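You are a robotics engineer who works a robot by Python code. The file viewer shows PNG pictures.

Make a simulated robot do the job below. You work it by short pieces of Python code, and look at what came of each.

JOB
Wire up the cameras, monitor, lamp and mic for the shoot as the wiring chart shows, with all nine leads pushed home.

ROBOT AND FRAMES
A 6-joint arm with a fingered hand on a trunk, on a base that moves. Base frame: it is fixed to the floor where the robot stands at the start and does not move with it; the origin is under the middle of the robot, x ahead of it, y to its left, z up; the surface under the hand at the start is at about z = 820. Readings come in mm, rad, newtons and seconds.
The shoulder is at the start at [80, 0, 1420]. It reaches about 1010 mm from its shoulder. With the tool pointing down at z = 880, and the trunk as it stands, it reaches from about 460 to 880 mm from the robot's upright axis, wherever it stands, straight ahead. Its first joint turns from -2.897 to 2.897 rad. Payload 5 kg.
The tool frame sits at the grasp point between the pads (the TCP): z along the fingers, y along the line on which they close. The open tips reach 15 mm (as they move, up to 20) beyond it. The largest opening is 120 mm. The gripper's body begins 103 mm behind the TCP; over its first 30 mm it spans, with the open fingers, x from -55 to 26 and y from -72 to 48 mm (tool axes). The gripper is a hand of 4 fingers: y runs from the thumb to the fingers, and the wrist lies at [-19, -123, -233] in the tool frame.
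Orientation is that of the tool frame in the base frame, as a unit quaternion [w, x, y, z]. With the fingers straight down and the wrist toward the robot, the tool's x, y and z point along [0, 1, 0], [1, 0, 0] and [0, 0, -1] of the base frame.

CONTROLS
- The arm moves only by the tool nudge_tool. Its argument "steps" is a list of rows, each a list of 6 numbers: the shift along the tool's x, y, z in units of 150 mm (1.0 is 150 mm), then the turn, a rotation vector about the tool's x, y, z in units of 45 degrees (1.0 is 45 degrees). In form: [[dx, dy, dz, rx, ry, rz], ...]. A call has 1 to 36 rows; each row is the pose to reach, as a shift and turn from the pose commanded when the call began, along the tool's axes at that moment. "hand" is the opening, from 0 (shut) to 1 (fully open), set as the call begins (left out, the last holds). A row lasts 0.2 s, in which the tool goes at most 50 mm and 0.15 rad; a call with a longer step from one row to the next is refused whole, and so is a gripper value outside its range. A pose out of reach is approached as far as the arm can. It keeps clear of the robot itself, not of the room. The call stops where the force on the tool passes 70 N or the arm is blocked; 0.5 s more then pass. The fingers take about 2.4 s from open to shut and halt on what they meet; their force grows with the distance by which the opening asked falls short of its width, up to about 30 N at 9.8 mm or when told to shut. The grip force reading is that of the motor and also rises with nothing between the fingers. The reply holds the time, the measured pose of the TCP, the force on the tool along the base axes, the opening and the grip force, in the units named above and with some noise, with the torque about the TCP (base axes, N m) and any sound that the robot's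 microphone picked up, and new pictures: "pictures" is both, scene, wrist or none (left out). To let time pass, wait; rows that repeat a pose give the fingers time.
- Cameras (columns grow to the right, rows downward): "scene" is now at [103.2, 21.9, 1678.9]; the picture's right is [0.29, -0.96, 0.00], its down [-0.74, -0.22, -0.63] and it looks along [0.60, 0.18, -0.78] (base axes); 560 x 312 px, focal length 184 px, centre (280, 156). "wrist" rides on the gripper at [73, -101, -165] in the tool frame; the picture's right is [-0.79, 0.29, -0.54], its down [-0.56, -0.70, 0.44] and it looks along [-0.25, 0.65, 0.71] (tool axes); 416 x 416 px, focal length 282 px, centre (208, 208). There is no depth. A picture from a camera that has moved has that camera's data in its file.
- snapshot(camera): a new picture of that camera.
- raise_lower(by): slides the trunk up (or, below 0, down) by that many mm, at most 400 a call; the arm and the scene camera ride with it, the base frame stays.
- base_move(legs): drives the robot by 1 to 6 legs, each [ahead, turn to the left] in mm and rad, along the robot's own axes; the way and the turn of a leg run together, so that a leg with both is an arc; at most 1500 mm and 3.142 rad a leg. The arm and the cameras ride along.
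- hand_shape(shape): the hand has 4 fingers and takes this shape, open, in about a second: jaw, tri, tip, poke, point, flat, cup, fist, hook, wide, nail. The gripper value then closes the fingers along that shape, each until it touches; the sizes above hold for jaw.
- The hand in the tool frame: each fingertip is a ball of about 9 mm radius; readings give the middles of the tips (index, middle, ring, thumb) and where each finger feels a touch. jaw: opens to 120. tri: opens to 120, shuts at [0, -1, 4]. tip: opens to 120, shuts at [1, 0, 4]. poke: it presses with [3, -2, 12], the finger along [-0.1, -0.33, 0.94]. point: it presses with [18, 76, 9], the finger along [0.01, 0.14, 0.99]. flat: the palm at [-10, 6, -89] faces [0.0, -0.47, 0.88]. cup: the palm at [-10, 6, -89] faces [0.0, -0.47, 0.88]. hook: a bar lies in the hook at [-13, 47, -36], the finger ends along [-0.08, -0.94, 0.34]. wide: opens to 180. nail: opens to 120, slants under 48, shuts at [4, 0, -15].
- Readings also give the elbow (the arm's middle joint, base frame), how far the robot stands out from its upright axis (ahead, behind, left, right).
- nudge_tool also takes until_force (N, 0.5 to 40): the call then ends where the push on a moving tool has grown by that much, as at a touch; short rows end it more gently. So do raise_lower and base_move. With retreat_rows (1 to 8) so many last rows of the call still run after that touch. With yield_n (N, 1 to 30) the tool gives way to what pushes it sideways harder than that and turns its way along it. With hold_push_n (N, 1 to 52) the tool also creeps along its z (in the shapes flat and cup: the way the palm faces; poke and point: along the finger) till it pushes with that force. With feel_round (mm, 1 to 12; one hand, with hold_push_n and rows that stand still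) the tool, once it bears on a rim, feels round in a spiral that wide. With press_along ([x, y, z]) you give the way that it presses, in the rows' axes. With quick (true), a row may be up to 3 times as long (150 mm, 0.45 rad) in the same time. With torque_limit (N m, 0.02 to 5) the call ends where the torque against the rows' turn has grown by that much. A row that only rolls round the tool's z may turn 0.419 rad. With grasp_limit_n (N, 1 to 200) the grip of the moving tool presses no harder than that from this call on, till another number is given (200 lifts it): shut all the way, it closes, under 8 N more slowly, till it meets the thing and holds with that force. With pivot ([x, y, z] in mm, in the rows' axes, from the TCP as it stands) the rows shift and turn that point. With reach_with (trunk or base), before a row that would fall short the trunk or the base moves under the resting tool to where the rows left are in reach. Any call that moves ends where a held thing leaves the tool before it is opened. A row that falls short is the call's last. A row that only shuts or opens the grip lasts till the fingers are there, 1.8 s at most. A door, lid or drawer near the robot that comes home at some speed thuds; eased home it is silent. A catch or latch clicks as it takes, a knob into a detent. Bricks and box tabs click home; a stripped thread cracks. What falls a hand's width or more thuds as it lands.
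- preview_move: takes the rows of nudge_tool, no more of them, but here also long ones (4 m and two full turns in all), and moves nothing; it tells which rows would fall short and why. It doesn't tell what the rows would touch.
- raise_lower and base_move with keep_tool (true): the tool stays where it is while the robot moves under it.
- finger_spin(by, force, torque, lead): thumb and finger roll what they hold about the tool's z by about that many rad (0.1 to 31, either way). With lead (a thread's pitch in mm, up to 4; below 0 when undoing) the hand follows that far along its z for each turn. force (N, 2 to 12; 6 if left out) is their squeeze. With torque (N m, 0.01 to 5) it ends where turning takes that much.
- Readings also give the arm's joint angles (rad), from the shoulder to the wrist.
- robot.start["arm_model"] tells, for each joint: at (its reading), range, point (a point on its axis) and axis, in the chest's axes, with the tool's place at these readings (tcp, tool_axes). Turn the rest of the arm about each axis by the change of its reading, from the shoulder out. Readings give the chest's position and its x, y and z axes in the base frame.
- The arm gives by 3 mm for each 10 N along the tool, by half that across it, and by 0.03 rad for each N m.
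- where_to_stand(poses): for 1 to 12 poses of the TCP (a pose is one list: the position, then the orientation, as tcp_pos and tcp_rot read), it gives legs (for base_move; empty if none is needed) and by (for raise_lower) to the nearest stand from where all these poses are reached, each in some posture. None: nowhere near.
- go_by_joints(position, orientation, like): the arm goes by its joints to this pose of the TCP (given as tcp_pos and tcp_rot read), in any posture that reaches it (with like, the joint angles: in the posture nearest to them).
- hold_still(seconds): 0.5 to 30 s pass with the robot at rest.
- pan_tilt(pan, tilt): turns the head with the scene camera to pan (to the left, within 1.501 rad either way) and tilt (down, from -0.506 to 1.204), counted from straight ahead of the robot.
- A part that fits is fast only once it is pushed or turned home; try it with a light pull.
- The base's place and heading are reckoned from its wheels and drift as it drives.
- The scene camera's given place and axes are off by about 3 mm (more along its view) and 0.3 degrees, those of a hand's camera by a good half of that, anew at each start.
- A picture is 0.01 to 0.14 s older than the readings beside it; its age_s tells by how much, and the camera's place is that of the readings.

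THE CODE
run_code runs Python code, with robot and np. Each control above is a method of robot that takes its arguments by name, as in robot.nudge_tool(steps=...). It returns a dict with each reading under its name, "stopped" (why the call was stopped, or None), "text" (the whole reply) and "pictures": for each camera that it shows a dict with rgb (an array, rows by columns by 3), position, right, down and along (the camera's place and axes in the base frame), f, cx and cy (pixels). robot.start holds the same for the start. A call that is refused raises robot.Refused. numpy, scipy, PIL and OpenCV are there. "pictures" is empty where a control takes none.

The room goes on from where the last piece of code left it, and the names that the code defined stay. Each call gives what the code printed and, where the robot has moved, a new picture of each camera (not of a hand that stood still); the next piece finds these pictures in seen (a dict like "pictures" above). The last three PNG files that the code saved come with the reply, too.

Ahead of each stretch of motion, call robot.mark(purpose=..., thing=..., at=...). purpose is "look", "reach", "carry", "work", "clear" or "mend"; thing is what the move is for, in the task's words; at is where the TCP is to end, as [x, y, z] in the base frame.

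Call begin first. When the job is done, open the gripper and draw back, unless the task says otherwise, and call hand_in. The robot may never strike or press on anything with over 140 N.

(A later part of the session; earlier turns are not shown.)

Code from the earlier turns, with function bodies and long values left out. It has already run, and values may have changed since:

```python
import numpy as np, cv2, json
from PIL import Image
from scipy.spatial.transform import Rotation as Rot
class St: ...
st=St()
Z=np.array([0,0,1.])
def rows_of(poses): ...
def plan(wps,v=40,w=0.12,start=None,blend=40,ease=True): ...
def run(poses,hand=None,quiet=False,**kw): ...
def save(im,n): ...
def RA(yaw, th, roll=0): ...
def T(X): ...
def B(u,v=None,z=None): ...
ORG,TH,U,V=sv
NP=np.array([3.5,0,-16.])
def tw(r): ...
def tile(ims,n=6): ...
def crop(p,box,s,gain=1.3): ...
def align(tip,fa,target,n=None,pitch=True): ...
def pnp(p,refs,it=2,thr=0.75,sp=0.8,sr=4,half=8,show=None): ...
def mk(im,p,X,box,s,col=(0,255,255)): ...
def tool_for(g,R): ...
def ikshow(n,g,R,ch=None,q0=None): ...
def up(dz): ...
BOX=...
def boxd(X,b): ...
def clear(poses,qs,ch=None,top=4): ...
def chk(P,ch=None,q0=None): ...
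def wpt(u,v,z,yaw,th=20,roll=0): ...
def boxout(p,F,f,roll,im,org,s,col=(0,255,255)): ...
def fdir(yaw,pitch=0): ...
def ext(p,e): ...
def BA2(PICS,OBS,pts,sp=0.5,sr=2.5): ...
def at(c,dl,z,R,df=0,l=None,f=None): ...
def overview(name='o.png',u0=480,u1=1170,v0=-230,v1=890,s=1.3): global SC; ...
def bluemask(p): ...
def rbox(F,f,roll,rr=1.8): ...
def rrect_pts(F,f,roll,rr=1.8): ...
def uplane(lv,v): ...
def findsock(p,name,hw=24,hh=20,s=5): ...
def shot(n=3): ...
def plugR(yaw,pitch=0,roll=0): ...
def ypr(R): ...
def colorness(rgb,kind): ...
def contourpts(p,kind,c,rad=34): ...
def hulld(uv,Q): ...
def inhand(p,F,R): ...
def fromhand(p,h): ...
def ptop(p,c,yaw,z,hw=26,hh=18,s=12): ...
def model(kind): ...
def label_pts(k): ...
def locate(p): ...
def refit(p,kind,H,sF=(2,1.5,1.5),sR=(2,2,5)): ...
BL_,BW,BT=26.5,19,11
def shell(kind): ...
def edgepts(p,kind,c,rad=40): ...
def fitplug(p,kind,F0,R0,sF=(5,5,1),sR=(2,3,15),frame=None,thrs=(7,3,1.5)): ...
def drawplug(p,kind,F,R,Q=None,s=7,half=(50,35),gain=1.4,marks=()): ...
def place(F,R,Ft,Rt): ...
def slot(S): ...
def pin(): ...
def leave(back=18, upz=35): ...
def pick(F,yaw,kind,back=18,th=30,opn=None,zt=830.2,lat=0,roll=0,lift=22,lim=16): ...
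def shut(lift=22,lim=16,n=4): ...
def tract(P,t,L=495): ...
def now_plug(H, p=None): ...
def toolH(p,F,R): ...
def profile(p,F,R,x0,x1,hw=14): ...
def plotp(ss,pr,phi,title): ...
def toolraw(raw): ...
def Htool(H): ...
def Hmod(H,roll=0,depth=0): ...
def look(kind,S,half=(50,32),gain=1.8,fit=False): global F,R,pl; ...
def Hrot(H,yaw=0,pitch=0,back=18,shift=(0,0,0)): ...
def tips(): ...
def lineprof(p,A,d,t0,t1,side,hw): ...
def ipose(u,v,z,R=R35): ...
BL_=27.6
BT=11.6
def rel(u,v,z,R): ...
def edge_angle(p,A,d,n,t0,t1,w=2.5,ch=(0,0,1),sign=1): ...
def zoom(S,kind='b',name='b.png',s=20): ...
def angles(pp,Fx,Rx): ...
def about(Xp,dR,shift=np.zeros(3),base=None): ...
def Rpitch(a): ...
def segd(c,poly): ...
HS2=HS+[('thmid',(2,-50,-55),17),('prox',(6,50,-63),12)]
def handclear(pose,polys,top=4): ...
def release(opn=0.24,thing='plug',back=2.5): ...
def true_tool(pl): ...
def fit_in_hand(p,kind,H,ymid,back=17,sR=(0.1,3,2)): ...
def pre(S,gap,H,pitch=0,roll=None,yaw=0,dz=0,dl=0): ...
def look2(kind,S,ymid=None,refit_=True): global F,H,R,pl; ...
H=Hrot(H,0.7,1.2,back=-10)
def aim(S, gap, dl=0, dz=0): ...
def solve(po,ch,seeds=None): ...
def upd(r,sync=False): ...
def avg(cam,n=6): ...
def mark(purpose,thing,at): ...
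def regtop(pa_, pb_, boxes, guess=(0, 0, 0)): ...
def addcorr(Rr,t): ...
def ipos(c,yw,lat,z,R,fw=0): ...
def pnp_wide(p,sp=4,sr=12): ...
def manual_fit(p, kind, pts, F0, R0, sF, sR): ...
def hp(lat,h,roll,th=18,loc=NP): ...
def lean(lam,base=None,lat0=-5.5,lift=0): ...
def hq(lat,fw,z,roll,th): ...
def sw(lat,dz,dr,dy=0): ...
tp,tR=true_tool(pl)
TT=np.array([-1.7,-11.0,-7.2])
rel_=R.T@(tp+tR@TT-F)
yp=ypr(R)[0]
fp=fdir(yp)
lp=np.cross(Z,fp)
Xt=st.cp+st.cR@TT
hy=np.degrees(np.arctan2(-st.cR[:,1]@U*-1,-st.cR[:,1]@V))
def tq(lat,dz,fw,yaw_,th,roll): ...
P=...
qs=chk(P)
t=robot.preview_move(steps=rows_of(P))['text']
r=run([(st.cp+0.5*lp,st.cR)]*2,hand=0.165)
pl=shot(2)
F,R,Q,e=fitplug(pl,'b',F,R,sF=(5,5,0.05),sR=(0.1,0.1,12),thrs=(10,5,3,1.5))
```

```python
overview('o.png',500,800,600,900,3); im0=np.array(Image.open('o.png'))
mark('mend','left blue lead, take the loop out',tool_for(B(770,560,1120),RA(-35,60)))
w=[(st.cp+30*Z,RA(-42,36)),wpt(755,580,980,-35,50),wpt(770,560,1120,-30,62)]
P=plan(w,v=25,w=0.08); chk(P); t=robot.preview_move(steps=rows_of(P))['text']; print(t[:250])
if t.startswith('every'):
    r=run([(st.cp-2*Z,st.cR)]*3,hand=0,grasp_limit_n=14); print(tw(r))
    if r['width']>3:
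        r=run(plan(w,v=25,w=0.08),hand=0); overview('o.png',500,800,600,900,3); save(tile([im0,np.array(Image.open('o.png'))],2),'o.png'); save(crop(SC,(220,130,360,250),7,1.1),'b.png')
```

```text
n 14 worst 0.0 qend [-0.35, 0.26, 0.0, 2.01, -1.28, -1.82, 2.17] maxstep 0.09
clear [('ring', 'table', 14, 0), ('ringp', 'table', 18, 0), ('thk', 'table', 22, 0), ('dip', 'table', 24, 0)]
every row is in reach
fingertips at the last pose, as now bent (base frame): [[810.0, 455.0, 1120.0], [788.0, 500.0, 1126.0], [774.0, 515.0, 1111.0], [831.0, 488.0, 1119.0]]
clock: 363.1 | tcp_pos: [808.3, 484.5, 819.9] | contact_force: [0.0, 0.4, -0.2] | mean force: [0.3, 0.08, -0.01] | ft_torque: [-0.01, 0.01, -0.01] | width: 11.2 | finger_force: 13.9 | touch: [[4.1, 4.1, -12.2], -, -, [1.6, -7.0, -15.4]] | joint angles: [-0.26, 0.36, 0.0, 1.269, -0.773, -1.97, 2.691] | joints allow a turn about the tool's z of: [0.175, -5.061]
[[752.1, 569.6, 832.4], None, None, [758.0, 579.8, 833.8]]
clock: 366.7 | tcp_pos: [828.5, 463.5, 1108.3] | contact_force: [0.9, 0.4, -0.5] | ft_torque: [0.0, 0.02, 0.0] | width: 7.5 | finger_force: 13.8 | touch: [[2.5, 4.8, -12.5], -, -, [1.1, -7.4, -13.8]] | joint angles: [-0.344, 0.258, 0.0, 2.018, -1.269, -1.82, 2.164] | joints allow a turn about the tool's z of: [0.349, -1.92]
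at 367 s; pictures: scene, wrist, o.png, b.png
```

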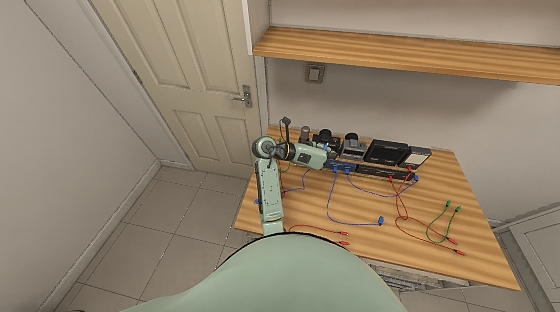

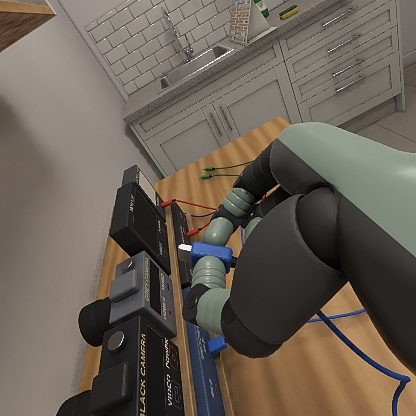

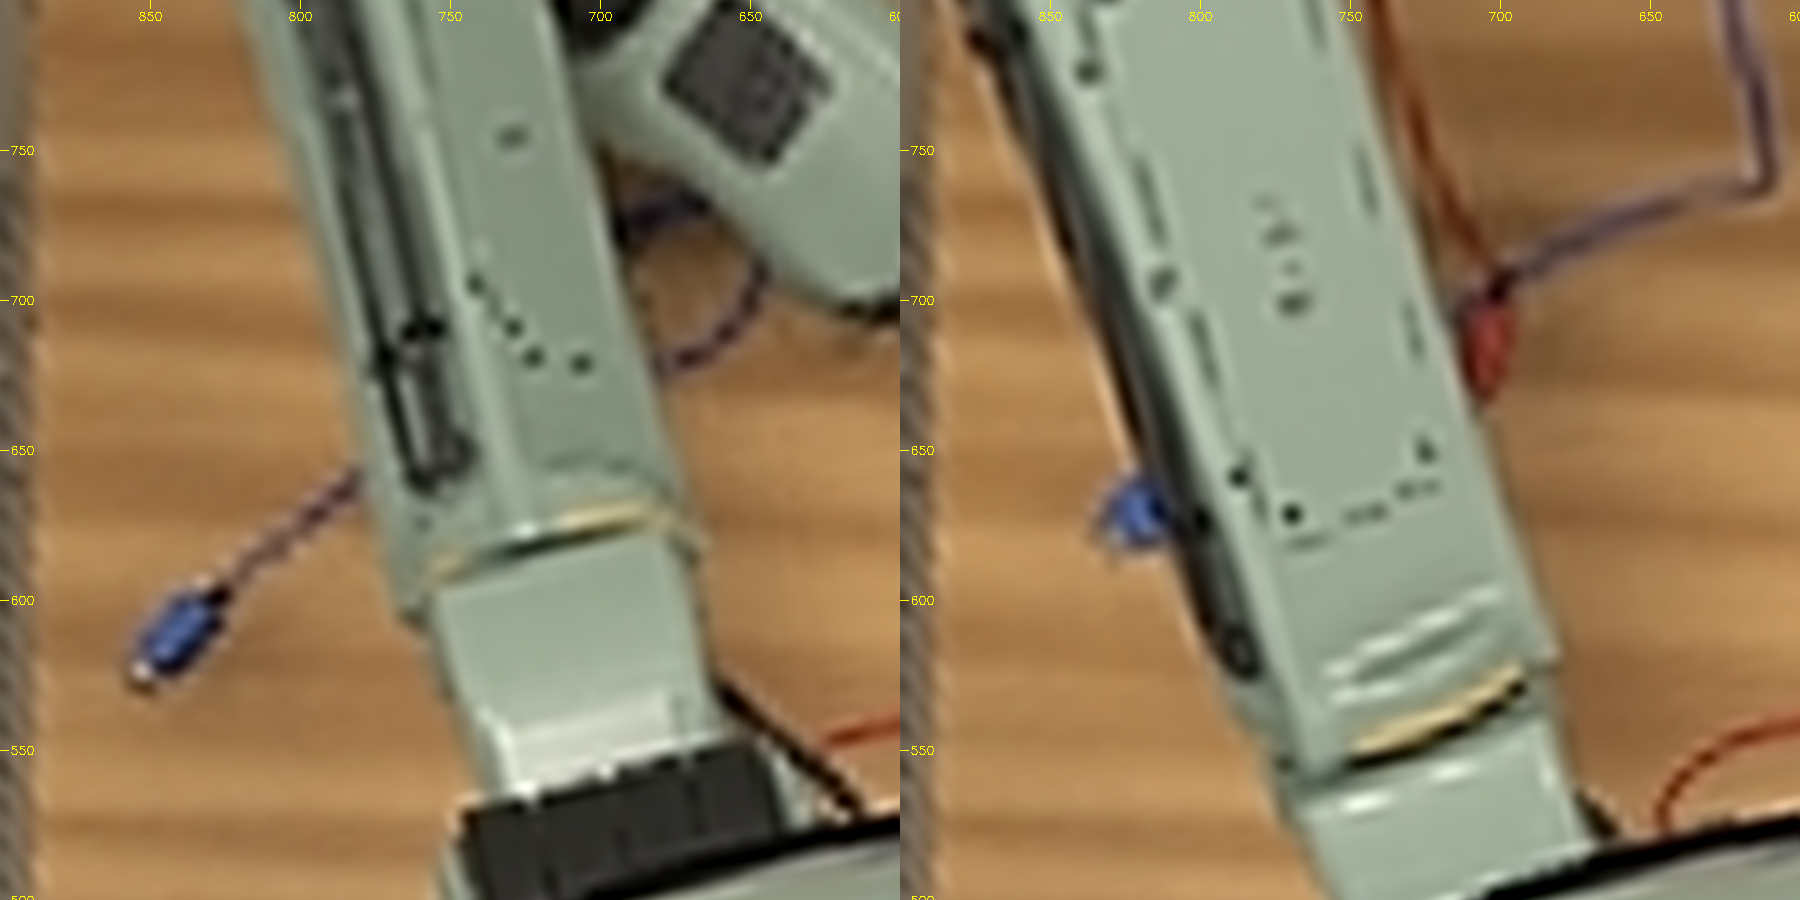

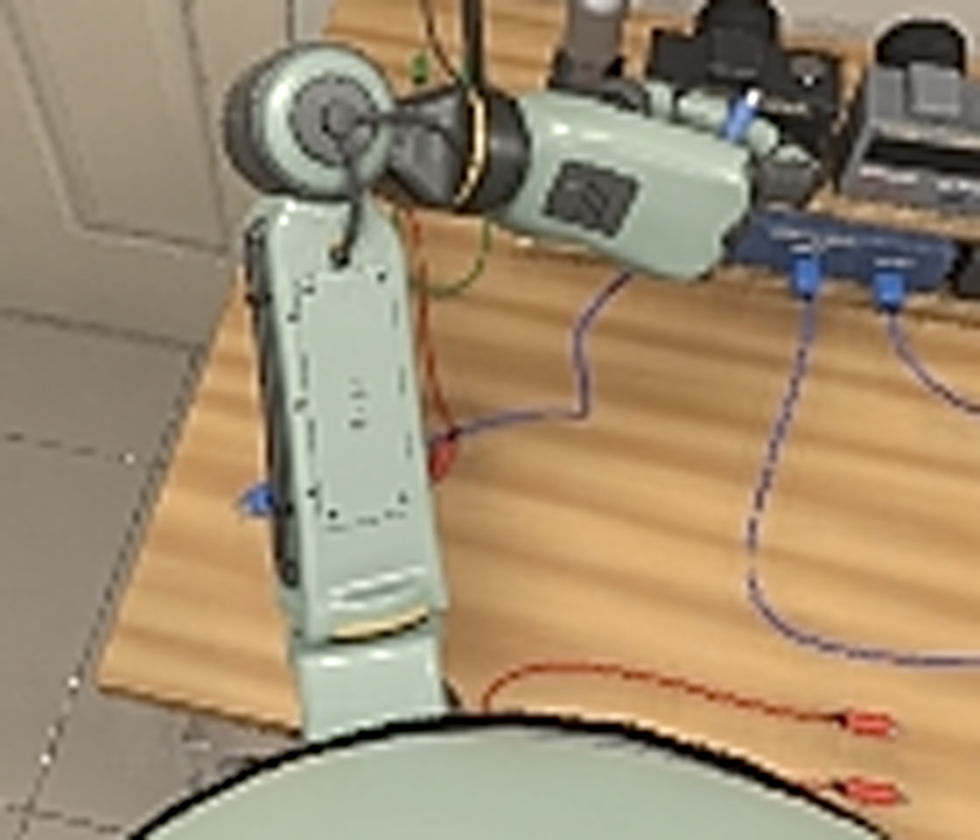

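```python
import inspect
import dis,types
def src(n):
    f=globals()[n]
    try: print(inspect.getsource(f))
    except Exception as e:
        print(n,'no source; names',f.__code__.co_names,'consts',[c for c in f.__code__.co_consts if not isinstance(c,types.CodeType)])
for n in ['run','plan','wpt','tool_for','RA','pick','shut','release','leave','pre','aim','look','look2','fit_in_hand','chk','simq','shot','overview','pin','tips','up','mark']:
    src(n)
```

```text
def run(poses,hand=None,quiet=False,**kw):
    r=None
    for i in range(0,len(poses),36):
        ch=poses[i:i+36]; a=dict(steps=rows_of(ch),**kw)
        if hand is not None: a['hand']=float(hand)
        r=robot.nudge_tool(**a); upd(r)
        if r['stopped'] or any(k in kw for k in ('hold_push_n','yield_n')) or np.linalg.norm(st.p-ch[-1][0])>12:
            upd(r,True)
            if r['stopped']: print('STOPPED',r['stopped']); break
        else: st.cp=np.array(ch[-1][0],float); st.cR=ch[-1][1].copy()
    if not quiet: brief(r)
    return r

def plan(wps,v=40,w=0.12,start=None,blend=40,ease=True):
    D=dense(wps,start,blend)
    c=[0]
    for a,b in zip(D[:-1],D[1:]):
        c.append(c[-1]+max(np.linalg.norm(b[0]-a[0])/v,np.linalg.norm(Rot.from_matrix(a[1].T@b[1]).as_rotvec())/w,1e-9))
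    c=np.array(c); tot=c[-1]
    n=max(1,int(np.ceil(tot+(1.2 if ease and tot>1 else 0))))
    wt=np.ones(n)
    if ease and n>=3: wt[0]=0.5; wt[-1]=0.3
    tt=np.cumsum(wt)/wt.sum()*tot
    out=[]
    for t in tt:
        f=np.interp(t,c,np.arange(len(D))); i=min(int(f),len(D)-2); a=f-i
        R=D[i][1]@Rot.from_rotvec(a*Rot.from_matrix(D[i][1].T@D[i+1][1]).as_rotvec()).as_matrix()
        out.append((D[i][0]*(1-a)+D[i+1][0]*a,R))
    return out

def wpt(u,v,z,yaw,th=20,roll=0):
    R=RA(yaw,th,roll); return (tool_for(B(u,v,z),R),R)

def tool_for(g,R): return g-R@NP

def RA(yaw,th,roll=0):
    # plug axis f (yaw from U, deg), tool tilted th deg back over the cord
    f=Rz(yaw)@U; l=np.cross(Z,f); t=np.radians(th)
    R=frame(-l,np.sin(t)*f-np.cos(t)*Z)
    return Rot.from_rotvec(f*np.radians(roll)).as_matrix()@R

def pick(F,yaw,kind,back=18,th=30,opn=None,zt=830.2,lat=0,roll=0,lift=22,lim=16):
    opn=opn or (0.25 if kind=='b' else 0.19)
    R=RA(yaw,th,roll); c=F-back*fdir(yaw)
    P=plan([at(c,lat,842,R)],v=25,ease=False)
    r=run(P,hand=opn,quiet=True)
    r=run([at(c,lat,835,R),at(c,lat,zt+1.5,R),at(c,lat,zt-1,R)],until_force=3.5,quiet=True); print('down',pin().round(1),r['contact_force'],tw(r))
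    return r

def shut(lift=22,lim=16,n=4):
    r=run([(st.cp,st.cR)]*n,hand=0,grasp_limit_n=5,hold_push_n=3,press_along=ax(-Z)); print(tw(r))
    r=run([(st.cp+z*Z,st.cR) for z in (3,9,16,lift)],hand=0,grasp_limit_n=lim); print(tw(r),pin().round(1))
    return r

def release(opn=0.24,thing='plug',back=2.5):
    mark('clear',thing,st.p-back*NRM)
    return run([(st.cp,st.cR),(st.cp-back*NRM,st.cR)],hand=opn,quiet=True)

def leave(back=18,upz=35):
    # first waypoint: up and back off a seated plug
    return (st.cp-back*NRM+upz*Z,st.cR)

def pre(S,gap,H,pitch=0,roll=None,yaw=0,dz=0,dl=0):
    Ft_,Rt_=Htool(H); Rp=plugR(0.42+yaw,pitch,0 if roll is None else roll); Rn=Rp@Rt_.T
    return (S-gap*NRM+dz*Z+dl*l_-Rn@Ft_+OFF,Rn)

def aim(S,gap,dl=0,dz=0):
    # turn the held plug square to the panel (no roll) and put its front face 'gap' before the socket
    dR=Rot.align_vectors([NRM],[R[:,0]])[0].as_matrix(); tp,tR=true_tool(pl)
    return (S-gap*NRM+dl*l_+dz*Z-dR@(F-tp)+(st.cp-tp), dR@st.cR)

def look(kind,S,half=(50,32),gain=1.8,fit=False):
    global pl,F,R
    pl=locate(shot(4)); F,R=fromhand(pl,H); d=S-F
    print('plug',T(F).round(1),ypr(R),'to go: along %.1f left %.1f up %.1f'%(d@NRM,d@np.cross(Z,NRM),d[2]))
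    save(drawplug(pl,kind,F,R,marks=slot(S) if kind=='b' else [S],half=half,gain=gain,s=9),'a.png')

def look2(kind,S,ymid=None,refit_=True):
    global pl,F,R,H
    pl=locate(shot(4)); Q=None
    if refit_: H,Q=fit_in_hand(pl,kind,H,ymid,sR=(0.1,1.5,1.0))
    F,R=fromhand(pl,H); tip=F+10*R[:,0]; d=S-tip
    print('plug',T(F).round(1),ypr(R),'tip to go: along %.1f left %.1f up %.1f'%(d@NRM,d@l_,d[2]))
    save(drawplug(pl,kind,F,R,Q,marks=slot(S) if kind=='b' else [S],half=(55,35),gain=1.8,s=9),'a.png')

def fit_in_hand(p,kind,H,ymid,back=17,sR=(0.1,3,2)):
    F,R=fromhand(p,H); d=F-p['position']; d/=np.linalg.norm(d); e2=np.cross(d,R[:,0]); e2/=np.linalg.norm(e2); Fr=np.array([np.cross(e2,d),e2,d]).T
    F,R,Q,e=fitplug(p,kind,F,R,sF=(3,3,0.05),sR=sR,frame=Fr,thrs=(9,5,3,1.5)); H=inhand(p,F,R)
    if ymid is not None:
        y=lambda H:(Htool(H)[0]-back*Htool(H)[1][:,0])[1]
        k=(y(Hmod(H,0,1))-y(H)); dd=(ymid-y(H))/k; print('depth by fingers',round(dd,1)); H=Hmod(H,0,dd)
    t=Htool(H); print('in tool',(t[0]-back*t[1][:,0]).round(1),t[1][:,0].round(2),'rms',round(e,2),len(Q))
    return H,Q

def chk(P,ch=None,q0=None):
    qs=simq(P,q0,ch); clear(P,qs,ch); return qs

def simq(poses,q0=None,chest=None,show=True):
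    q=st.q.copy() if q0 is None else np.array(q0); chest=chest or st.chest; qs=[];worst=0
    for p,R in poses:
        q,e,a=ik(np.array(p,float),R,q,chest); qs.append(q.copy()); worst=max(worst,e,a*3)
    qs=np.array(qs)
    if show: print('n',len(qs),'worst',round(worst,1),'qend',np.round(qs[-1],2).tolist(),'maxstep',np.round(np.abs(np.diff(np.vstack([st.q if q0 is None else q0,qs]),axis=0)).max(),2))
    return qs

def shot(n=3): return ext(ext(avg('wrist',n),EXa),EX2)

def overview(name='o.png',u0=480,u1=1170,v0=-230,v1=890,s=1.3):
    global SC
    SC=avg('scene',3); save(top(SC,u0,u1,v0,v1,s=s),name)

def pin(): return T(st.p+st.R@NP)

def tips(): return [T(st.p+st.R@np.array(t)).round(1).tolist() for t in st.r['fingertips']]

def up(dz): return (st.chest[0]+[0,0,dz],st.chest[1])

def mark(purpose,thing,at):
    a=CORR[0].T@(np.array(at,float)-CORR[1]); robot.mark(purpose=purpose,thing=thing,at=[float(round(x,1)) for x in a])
at 367 s; pictures: none, as the robot has not moved
```

```python
ps=robot.snapshot(camera='scene')['pictures']['scene']
pw=robot.snapshot(camera='wrist')['pictures']['wrist']
from PIL import Image
Image.fromarray(ps['rgb']).resize((1680,936),Image.LANCZOS).save('a.png')
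Image.fromarray(pw['rgb']).resize((832,832),Image.LANCZOS).save('b.png')
overview('c.png')
print(pin(),st.q,st.chest)
```

```text
[ 768.8  557.6 1118.9] [-0.3  0.3  0.   2.  -1.3 -1.8  2.2] (array([ 223.5,  602.9, 1394.7]), array([[ 1. ,  0.1,  0. ],
       [-0.1,  1. ,  0. ],
       [-0. , -0. ,  1. ]]))
at 367 s; pictures: a.png, b.png, c.png
```

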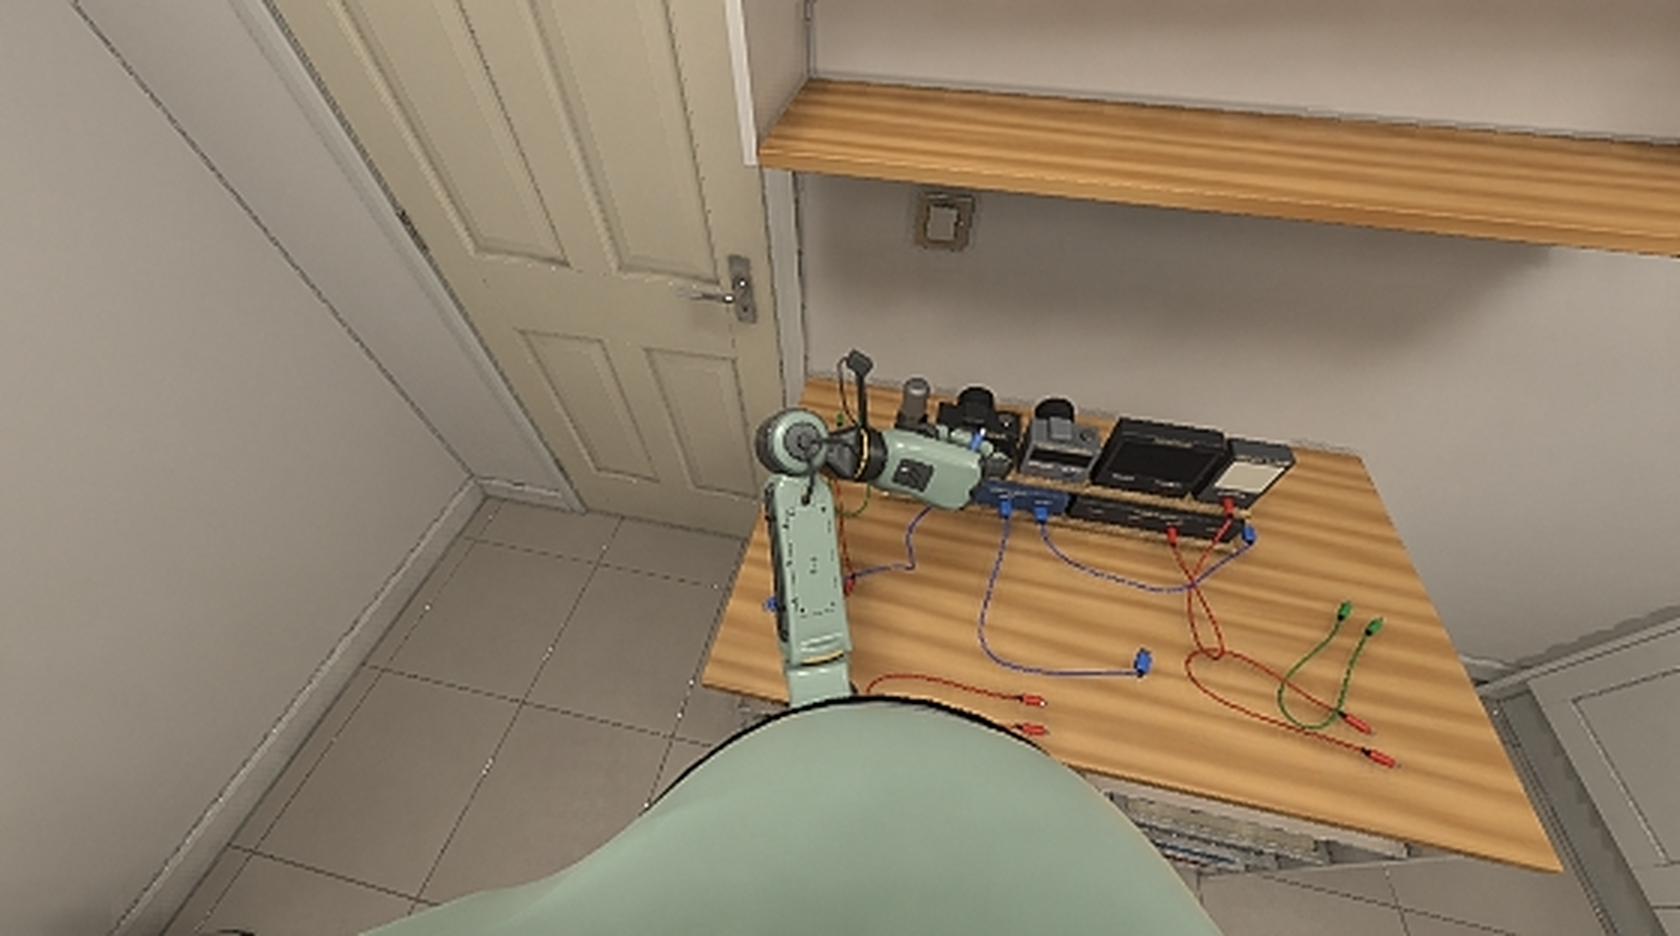

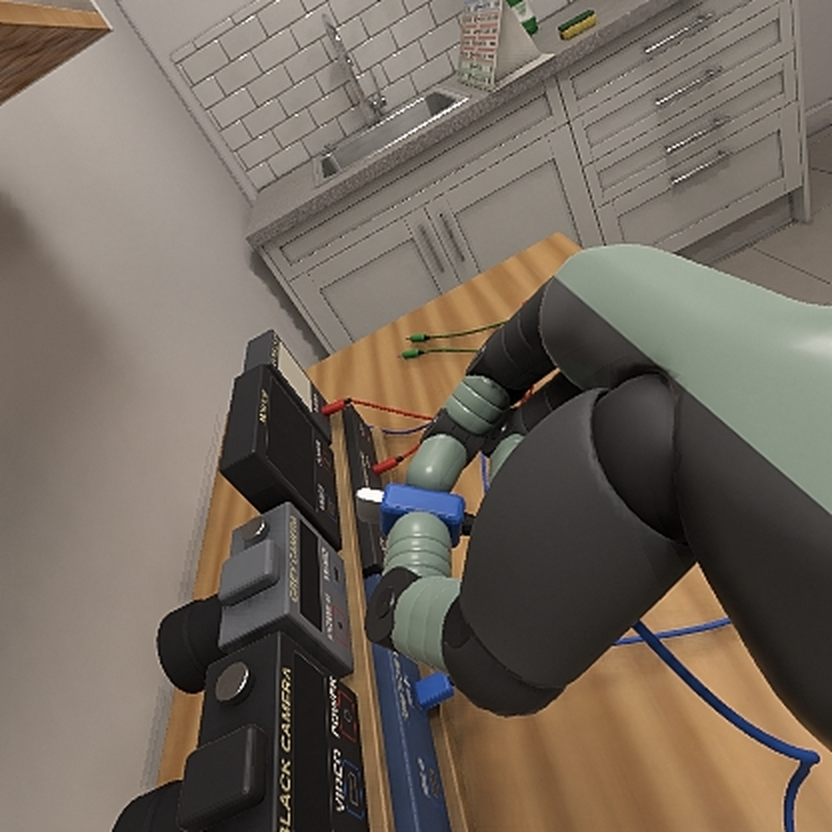

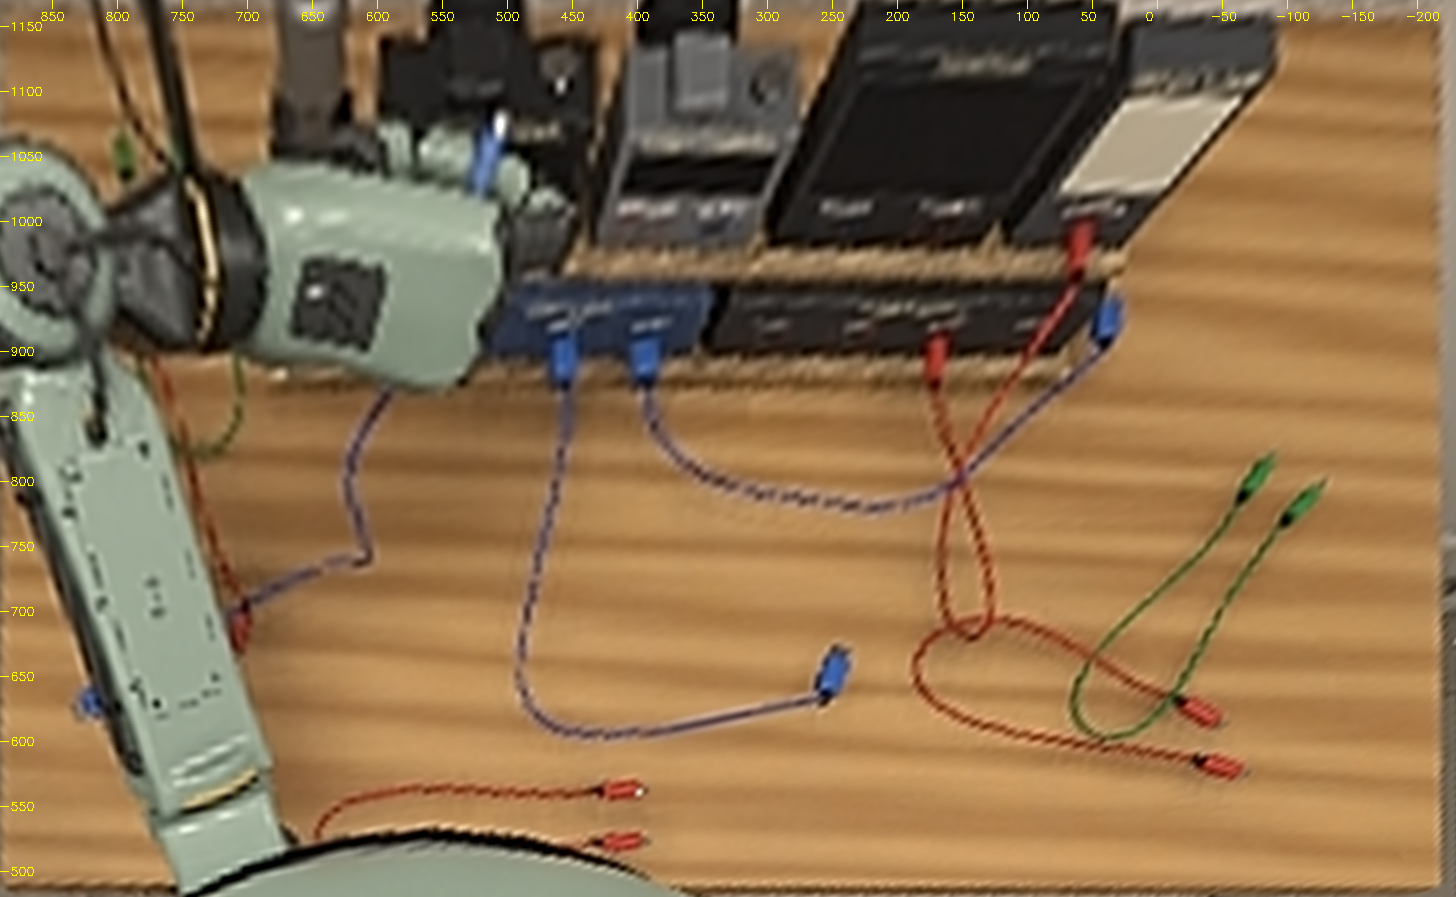

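```python
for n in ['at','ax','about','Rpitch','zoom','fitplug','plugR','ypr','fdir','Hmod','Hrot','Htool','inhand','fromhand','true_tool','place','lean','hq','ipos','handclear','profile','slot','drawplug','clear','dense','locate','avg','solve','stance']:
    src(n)
print(Htool(H))
```

```text
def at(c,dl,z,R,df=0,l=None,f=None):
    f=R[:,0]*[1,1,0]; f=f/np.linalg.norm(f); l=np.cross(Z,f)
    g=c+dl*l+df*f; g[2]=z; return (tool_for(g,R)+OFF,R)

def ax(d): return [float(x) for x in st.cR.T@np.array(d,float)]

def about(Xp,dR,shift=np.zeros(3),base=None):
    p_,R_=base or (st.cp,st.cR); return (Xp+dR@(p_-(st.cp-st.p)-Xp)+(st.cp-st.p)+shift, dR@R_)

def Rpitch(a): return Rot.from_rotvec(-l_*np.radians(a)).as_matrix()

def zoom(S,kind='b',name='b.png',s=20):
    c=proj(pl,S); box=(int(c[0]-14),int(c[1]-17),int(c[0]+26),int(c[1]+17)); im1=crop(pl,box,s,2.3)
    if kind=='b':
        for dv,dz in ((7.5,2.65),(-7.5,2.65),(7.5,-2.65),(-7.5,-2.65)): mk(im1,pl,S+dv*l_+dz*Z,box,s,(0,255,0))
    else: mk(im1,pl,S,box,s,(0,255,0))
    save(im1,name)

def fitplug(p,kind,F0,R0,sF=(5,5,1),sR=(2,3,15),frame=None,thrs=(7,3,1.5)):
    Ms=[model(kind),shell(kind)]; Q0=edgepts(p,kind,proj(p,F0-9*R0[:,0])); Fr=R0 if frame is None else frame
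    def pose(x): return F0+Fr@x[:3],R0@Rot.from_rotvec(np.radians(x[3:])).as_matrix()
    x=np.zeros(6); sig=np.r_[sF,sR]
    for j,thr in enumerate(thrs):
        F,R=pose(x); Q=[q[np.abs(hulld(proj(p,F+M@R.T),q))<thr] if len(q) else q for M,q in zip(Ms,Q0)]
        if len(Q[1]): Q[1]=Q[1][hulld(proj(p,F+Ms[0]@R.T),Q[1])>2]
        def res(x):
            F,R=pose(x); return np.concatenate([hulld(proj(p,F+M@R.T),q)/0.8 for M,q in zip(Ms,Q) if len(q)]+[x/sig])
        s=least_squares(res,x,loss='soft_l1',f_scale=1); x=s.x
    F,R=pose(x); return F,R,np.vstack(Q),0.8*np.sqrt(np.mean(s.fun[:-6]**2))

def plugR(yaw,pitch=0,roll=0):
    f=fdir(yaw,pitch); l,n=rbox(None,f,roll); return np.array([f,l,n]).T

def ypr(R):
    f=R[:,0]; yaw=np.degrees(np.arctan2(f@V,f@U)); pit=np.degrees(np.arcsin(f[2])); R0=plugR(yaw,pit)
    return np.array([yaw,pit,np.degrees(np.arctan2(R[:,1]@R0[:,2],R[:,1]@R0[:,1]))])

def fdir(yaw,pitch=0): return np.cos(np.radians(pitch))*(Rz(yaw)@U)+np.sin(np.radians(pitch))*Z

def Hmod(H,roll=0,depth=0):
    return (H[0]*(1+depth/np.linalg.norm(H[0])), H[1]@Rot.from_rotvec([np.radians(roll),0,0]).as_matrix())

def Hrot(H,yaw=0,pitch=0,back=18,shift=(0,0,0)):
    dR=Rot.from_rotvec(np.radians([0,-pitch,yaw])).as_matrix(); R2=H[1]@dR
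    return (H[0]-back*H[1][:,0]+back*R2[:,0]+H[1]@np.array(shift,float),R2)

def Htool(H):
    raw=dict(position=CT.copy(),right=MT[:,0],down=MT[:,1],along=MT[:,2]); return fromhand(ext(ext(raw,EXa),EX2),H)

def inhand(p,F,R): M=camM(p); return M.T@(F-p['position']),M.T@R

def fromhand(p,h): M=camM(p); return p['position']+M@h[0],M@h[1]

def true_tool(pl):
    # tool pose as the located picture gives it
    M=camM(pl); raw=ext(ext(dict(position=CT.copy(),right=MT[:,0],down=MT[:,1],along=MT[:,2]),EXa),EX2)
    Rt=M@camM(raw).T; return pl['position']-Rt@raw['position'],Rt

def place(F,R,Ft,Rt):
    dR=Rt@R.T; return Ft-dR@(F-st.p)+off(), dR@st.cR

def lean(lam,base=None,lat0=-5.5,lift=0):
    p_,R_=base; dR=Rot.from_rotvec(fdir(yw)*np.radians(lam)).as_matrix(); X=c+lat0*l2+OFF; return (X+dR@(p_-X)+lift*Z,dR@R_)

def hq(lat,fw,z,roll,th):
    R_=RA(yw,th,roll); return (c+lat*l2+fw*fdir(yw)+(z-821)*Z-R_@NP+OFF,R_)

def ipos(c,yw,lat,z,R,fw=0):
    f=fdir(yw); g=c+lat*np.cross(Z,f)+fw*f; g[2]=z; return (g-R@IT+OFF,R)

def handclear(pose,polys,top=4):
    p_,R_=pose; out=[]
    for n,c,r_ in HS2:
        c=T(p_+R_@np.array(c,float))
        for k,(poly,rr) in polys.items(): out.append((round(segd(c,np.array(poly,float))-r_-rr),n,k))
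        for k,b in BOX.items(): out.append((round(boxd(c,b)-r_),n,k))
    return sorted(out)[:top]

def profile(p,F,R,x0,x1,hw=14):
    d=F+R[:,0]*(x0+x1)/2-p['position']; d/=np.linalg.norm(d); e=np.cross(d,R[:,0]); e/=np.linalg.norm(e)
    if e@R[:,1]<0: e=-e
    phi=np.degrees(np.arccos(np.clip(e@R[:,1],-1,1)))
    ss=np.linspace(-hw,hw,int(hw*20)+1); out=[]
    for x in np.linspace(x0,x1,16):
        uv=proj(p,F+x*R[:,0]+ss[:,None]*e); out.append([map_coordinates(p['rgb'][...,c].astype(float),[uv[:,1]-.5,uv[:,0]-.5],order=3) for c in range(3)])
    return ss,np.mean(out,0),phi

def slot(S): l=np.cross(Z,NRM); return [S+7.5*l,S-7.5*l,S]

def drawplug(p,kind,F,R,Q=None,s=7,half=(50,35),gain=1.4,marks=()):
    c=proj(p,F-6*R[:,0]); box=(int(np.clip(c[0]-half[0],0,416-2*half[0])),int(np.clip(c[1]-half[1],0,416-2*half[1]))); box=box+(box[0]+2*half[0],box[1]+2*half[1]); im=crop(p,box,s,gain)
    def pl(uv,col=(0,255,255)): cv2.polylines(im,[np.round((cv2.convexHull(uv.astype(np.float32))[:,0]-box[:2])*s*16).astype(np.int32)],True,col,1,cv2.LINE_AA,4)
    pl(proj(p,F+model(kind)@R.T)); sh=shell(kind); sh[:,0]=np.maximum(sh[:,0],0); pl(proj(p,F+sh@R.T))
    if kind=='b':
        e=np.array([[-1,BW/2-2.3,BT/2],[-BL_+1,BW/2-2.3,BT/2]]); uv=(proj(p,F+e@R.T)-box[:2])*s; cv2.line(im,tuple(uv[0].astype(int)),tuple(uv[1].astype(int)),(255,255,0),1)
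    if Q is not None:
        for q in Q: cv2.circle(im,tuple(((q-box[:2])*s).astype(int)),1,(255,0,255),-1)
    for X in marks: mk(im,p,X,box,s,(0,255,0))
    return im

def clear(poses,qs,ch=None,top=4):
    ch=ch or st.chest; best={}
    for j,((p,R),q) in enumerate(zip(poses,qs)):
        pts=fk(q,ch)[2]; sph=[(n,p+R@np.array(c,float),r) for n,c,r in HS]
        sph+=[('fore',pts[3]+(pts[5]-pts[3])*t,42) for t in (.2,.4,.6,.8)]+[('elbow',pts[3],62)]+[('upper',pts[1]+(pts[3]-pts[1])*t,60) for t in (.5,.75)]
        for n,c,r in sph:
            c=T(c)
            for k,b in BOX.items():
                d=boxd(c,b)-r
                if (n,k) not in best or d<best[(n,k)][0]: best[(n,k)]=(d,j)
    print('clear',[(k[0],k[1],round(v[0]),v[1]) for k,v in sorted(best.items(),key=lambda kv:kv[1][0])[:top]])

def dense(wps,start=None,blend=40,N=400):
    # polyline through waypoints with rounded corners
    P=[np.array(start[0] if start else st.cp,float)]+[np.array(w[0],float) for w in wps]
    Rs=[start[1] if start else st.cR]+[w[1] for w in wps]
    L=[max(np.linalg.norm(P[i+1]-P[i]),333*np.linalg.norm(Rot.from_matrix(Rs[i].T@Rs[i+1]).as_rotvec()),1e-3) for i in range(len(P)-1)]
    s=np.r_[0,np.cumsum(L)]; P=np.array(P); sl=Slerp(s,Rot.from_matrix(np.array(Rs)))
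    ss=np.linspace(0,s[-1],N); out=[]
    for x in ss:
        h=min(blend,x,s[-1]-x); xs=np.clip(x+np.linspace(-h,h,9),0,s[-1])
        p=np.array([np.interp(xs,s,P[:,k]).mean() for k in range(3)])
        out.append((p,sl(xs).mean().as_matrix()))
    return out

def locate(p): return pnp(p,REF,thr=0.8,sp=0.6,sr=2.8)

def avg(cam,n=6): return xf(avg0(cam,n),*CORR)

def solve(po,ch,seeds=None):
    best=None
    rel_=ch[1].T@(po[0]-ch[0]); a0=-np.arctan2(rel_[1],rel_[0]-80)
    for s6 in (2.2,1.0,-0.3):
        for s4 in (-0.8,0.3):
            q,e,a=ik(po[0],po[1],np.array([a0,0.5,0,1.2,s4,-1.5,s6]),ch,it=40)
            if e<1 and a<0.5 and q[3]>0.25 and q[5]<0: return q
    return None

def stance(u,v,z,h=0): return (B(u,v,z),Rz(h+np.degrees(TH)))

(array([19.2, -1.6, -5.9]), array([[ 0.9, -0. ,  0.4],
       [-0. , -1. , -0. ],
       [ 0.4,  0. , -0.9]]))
at 367 s; pictures: none, as the robot has not moved
```

```python
np.set_printoptions(precision=2,suppress=True)
print(BW,BT,BL_, HS2, BOX)
p=shot(3)
F,R=fromhand(p,H)
print(T(F),ypr(R))
R2=R@Rot.from_rotvec([np.pi/2,0,0]).as_matrix()
F2,R2,Q,e=fitplug(p,'b',F,R2,sF=(4,1.5,4),sR=(3,10,3),thrs=(12,7,3,1.5))
print(T(F2),ypr(R2),e)
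Hh=inhand(p,F2,R2); print(Htool(Hh))
save(drawplug(p,'b',F2,R2,Q),'a.png')
print(st.r['fingertips'],st.r['opening'] if 'opening' in st.r else st.r.keys())
```

```text
19 11.6 27.6 [('cam', (73, -101, -165), 20), ('bracket', (35, -95, -178), 14), ('wrist', (-19, -123, -233), 50), ('cuff', (-19, -85, -182), 40), ('palm', (-15, -45, -130), 42), ('palm2', (-15, 10, -105), 42), ('mcp', (8, 45, -78), 16), ('mcp3', (-38, 45, -78), 16), ('thumbb', (0, -50, -85), 24), ('thk', (3, -45, -26), 12), ('dip', (4, 40, -26), 10), ('pip', (5, 54, -48), 11), ('ring', (-36, 25, -40), 10), ('ringp', (-36, 45, -45), 11), ('thmid', (2, -50, -55), 17), ('prox', (6, 50, -63), 12)] {'table': (488, 1163, -226, 889, 780, 820), 'board': (872, 1020, 68, 690, 820, 839), 'low': (882, 1010, 80, 682, 820, 901), 'shelfb': (897, 1020, 68, 690, 900, 912), 'lamp': (912, 952, 83, 167, 912, 1032), 'mon': (909, 955, 180, 338, 912, 1040), 'grey': (907, 1010, 350, 465, 912, 1012), 'black': (905, 1030, 475, 620, 912, 1022), 'mic': (905, 965, 632, 685, 912, 1068), 'wshelf': (900, 1180, -230, 890, 1350, 2000), 'wall': (1172, 1300, -2000, 2000, 0, 2500)}
[ 783.29  551.43 1127.09] [-28.52  40.99  -1.24]
[ 773.42  576.69 1153.29] [-39.25  39.7   94.57] 0.7298686471464647
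(array([ 32.29, -18.61, -36.88]), array([[ 0.92,  0.37, -0.11],
       [ 0.13, -0.03,  0.99],
       [ 0.37, -0.93, -0.07]]))
[[5.6, 12.2, -14.8], [-11.1, -2.3, -69.4], [-33.6, -4.9, -77.2], [1.6, -13.5, -17.8]] dict_keys(['stopped', 'text', 'clock', 'tcp_pos', 'tcp_rot', 'contact_force', 'ft_torque', 'width', 'finger_force', 'shape', 'fingertips', 'touch', 'joint angles', 'elbow', "joints allow a turn about the tool's z of", 'trunk travel left (down, up)', 'robot x, y, heading', 'stands out', 'chest position', 'chest axes', 'head pan, tilt', 'pictures'])
at 367 s; pictures: a.png
```

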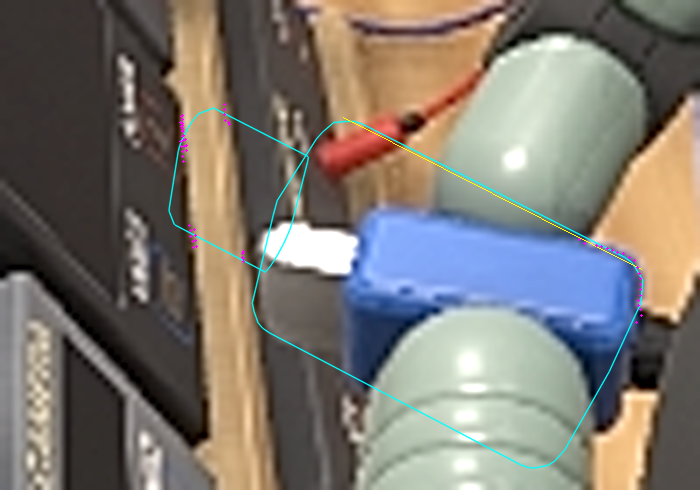

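```python
ims=[]
for th in (20,33,45):
    a=np.array([np.cos(np.radians(th)),0,np.sin(np.radians(th))]); y=np.array([0,-1.,0]); Rt_=np.array([a,y,np.cross(a,y)]).T@Rot.from_rotvec([np.pi/2,0,0]).as_matrix()
    Ft_=np.array([3.6,-0.7,-16])+15*a
    F0=st.p+st.R@Ft_; R0=st.R@Rt_
    Fr=np.array([R0[:,0],st.R[:,1],np.cross(R0[:,0],st.R[:,1])]).T
    F2,R2,Q,e=fitplug(p,'b',F0,R0,sF=(4,0.3,4),sR=(2,10,2),frame=Fr,thrs=(12,7,3,1.5))
    Hh=inhand(p,F2,R2); t=Htool(Hh); print(th,t[0],t[1][:,0],t[1][:,1],e,len(Q),ypr(R2))
    ims.append(drawplug(p,'b',F2,R2,Q,s=5))
save(np.hstack(ims),'a.png')
```

```text
20 [ 26.03 -11.74 -25.3 ] [0.93 0.09 0.36] [ 0.26  0.54 -0.8 ] 0.8818337938955243 100 [-36.5   40.22 127.23]
33 [ 27.84 -17.2  -30.6 ] [0.83 0.12 0.54] [ 0.54  0.07 -0.84] 0.6586415607404765 111 [-37.35  28.53  97.32]
45 [ 29.13 -25.04 -38.53] [0.6  0.25 0.76] [ 0.62  0.45 -0.64] 0.9469434902143932 127 [-44.5   10.01 120.54]
at 367 s; pictures: a.png
```

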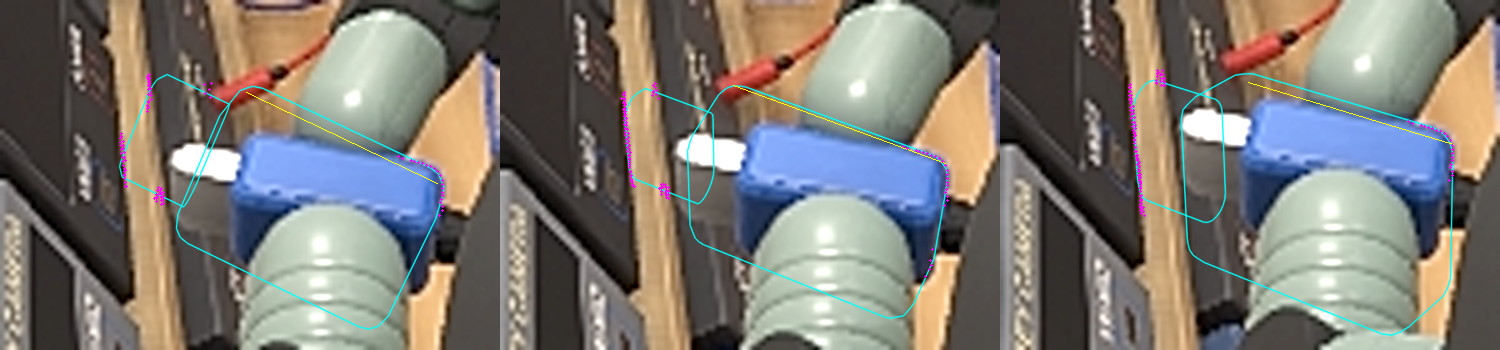

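```python
ims=[]
for th in (33,45,57):
    a=np.array([np.cos(np.radians(th)),0,np.sin(np.radians(th))]); y=np.array([0,-1.,0]); Rt_=np.array([a,y,np.cross(a,y)]).T@Rot.from_rotvec([np.pi/2,0,0]).as_matrix()
    Ft_=np.array([3.6,-0.7,-16])+12*a
    F0=st.p+st.R@Ft_; R0=st.R@Rt_
    ims.append(drawplug(p,'b',F0,R0,None,s=5))
save(np.hstack(ims),'a.png')
print(st.r['text'])
```

```text
clock: 366.7
tcp_pos: [828.5, 463.5, 1108.3]
tcp_rot: [0.158, 0.815, -0.268, 0.489]
contact_force: [0.9, 0.4, -0.5]
ft_torque: [0.0, 0.02, 0.0]
width: 7.5
finger_force: 13.8
shape: nail
fingertips: [[5.6, 12.2, -14.8], [-11.1, -2.3, -69.4], [-33.6, -4.9, -77.2], [1.6, -13.5, -17.8]]
touch: [[2.5, 4.8, -12.5], -, -, [1.1, -7.4, -13.8]]
joint angles: [-0.344, 0.258, 0.0, 2.018, -1.269, -1.82, 2.164]
elbow: [452.8, 622.4, 1011.8]
joints allow a turn about the tool's z of: [0.349, -1.92]
trunk travel left (down, up): [-674.0, 166.0]
robot x, y, heading: [238.0, 601.9, -0.11]
stands out: [626.0, 296.0, 338.0, 338.0]
chest position: [235.4, 599.9, 1394.7]
chest axes: [[0.9941, -0.1086, -0.0001], [0.1086, 0.9941, -0.0001], [0.0001, 0.0001, 1.0]]
head pan, tilt: [0.201, 0.901]
at 367 s; pictures: a.png
```

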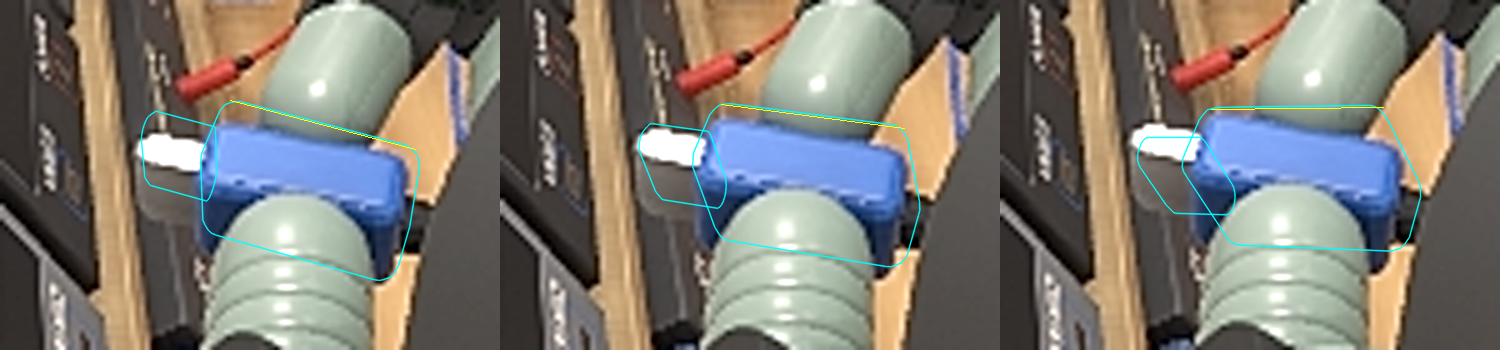

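```python
W=[wpt(765,550,985,-25,50,0),wpt(795,572,868,-15,38,18),wpt(797,572,842,-15,38,19)]
P=plan(W,v=38); qs=chk(P)
polys={'A':([(850,458,857),(800,463,845),(740,472,826),(650,490,823)],3),'INB':([(881,460,857),(850,460,857)],10)}
print(handclear(P[-1],polys))
mark('carry','blue lead plug for SWITCHER IN A',P[-1][0])
r=run(P); print(pin(),tips())
p=shot(2); save(crop(p,(0,0,416,416),2),'a.png'); overview('c.png',480,1000,300,900,1.6)
```

```text
n 9 worst 0.0 qend [-0.13, 0.09, 0.0, 1.7, -0.56, -1.44, 2.26] maxstep 0.13
clear [('ringp', 'table', -5, 8), ('ring', 'table', -1, 8), ('dip', 'table', 7, 8), ('mcp3', 'table', 13, 8)]
[(-5, 'ringp', 'table'), (-1, 'ring', 'table'), (7, 'dip', 'table'), (13, 'mcp3', 'table')]
clock: 369.5 | tcp_pos: [855.7, 482.3, 826.9] | contact_force: [-0.4, 1.0, 0.8] | ft_torque: [0.02, 0.07, -0.07] | width: 7.5 | finger_force: 13.9 | touch: [[1.9, 5.0, -12.4], -, [-44.0, 25.6, -34.6], [1.6, -6.6, -13.1]] | joint angles: [-0.122, 0.094, 0.0, 1.7, -0.55, -1.44, 2.255] | joints allow a turn about the tool's z of: [1.047, -1.396]
[796.54 570.31 840.89] [[795.8, 558.5, 837.2], [751.6, 573.5, 873.2], [731.2, 584.2, 866.9], [798.8, 584.1, 845.6]]
at 370 s; pictures: scene, wrist, a.png, c.png
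```

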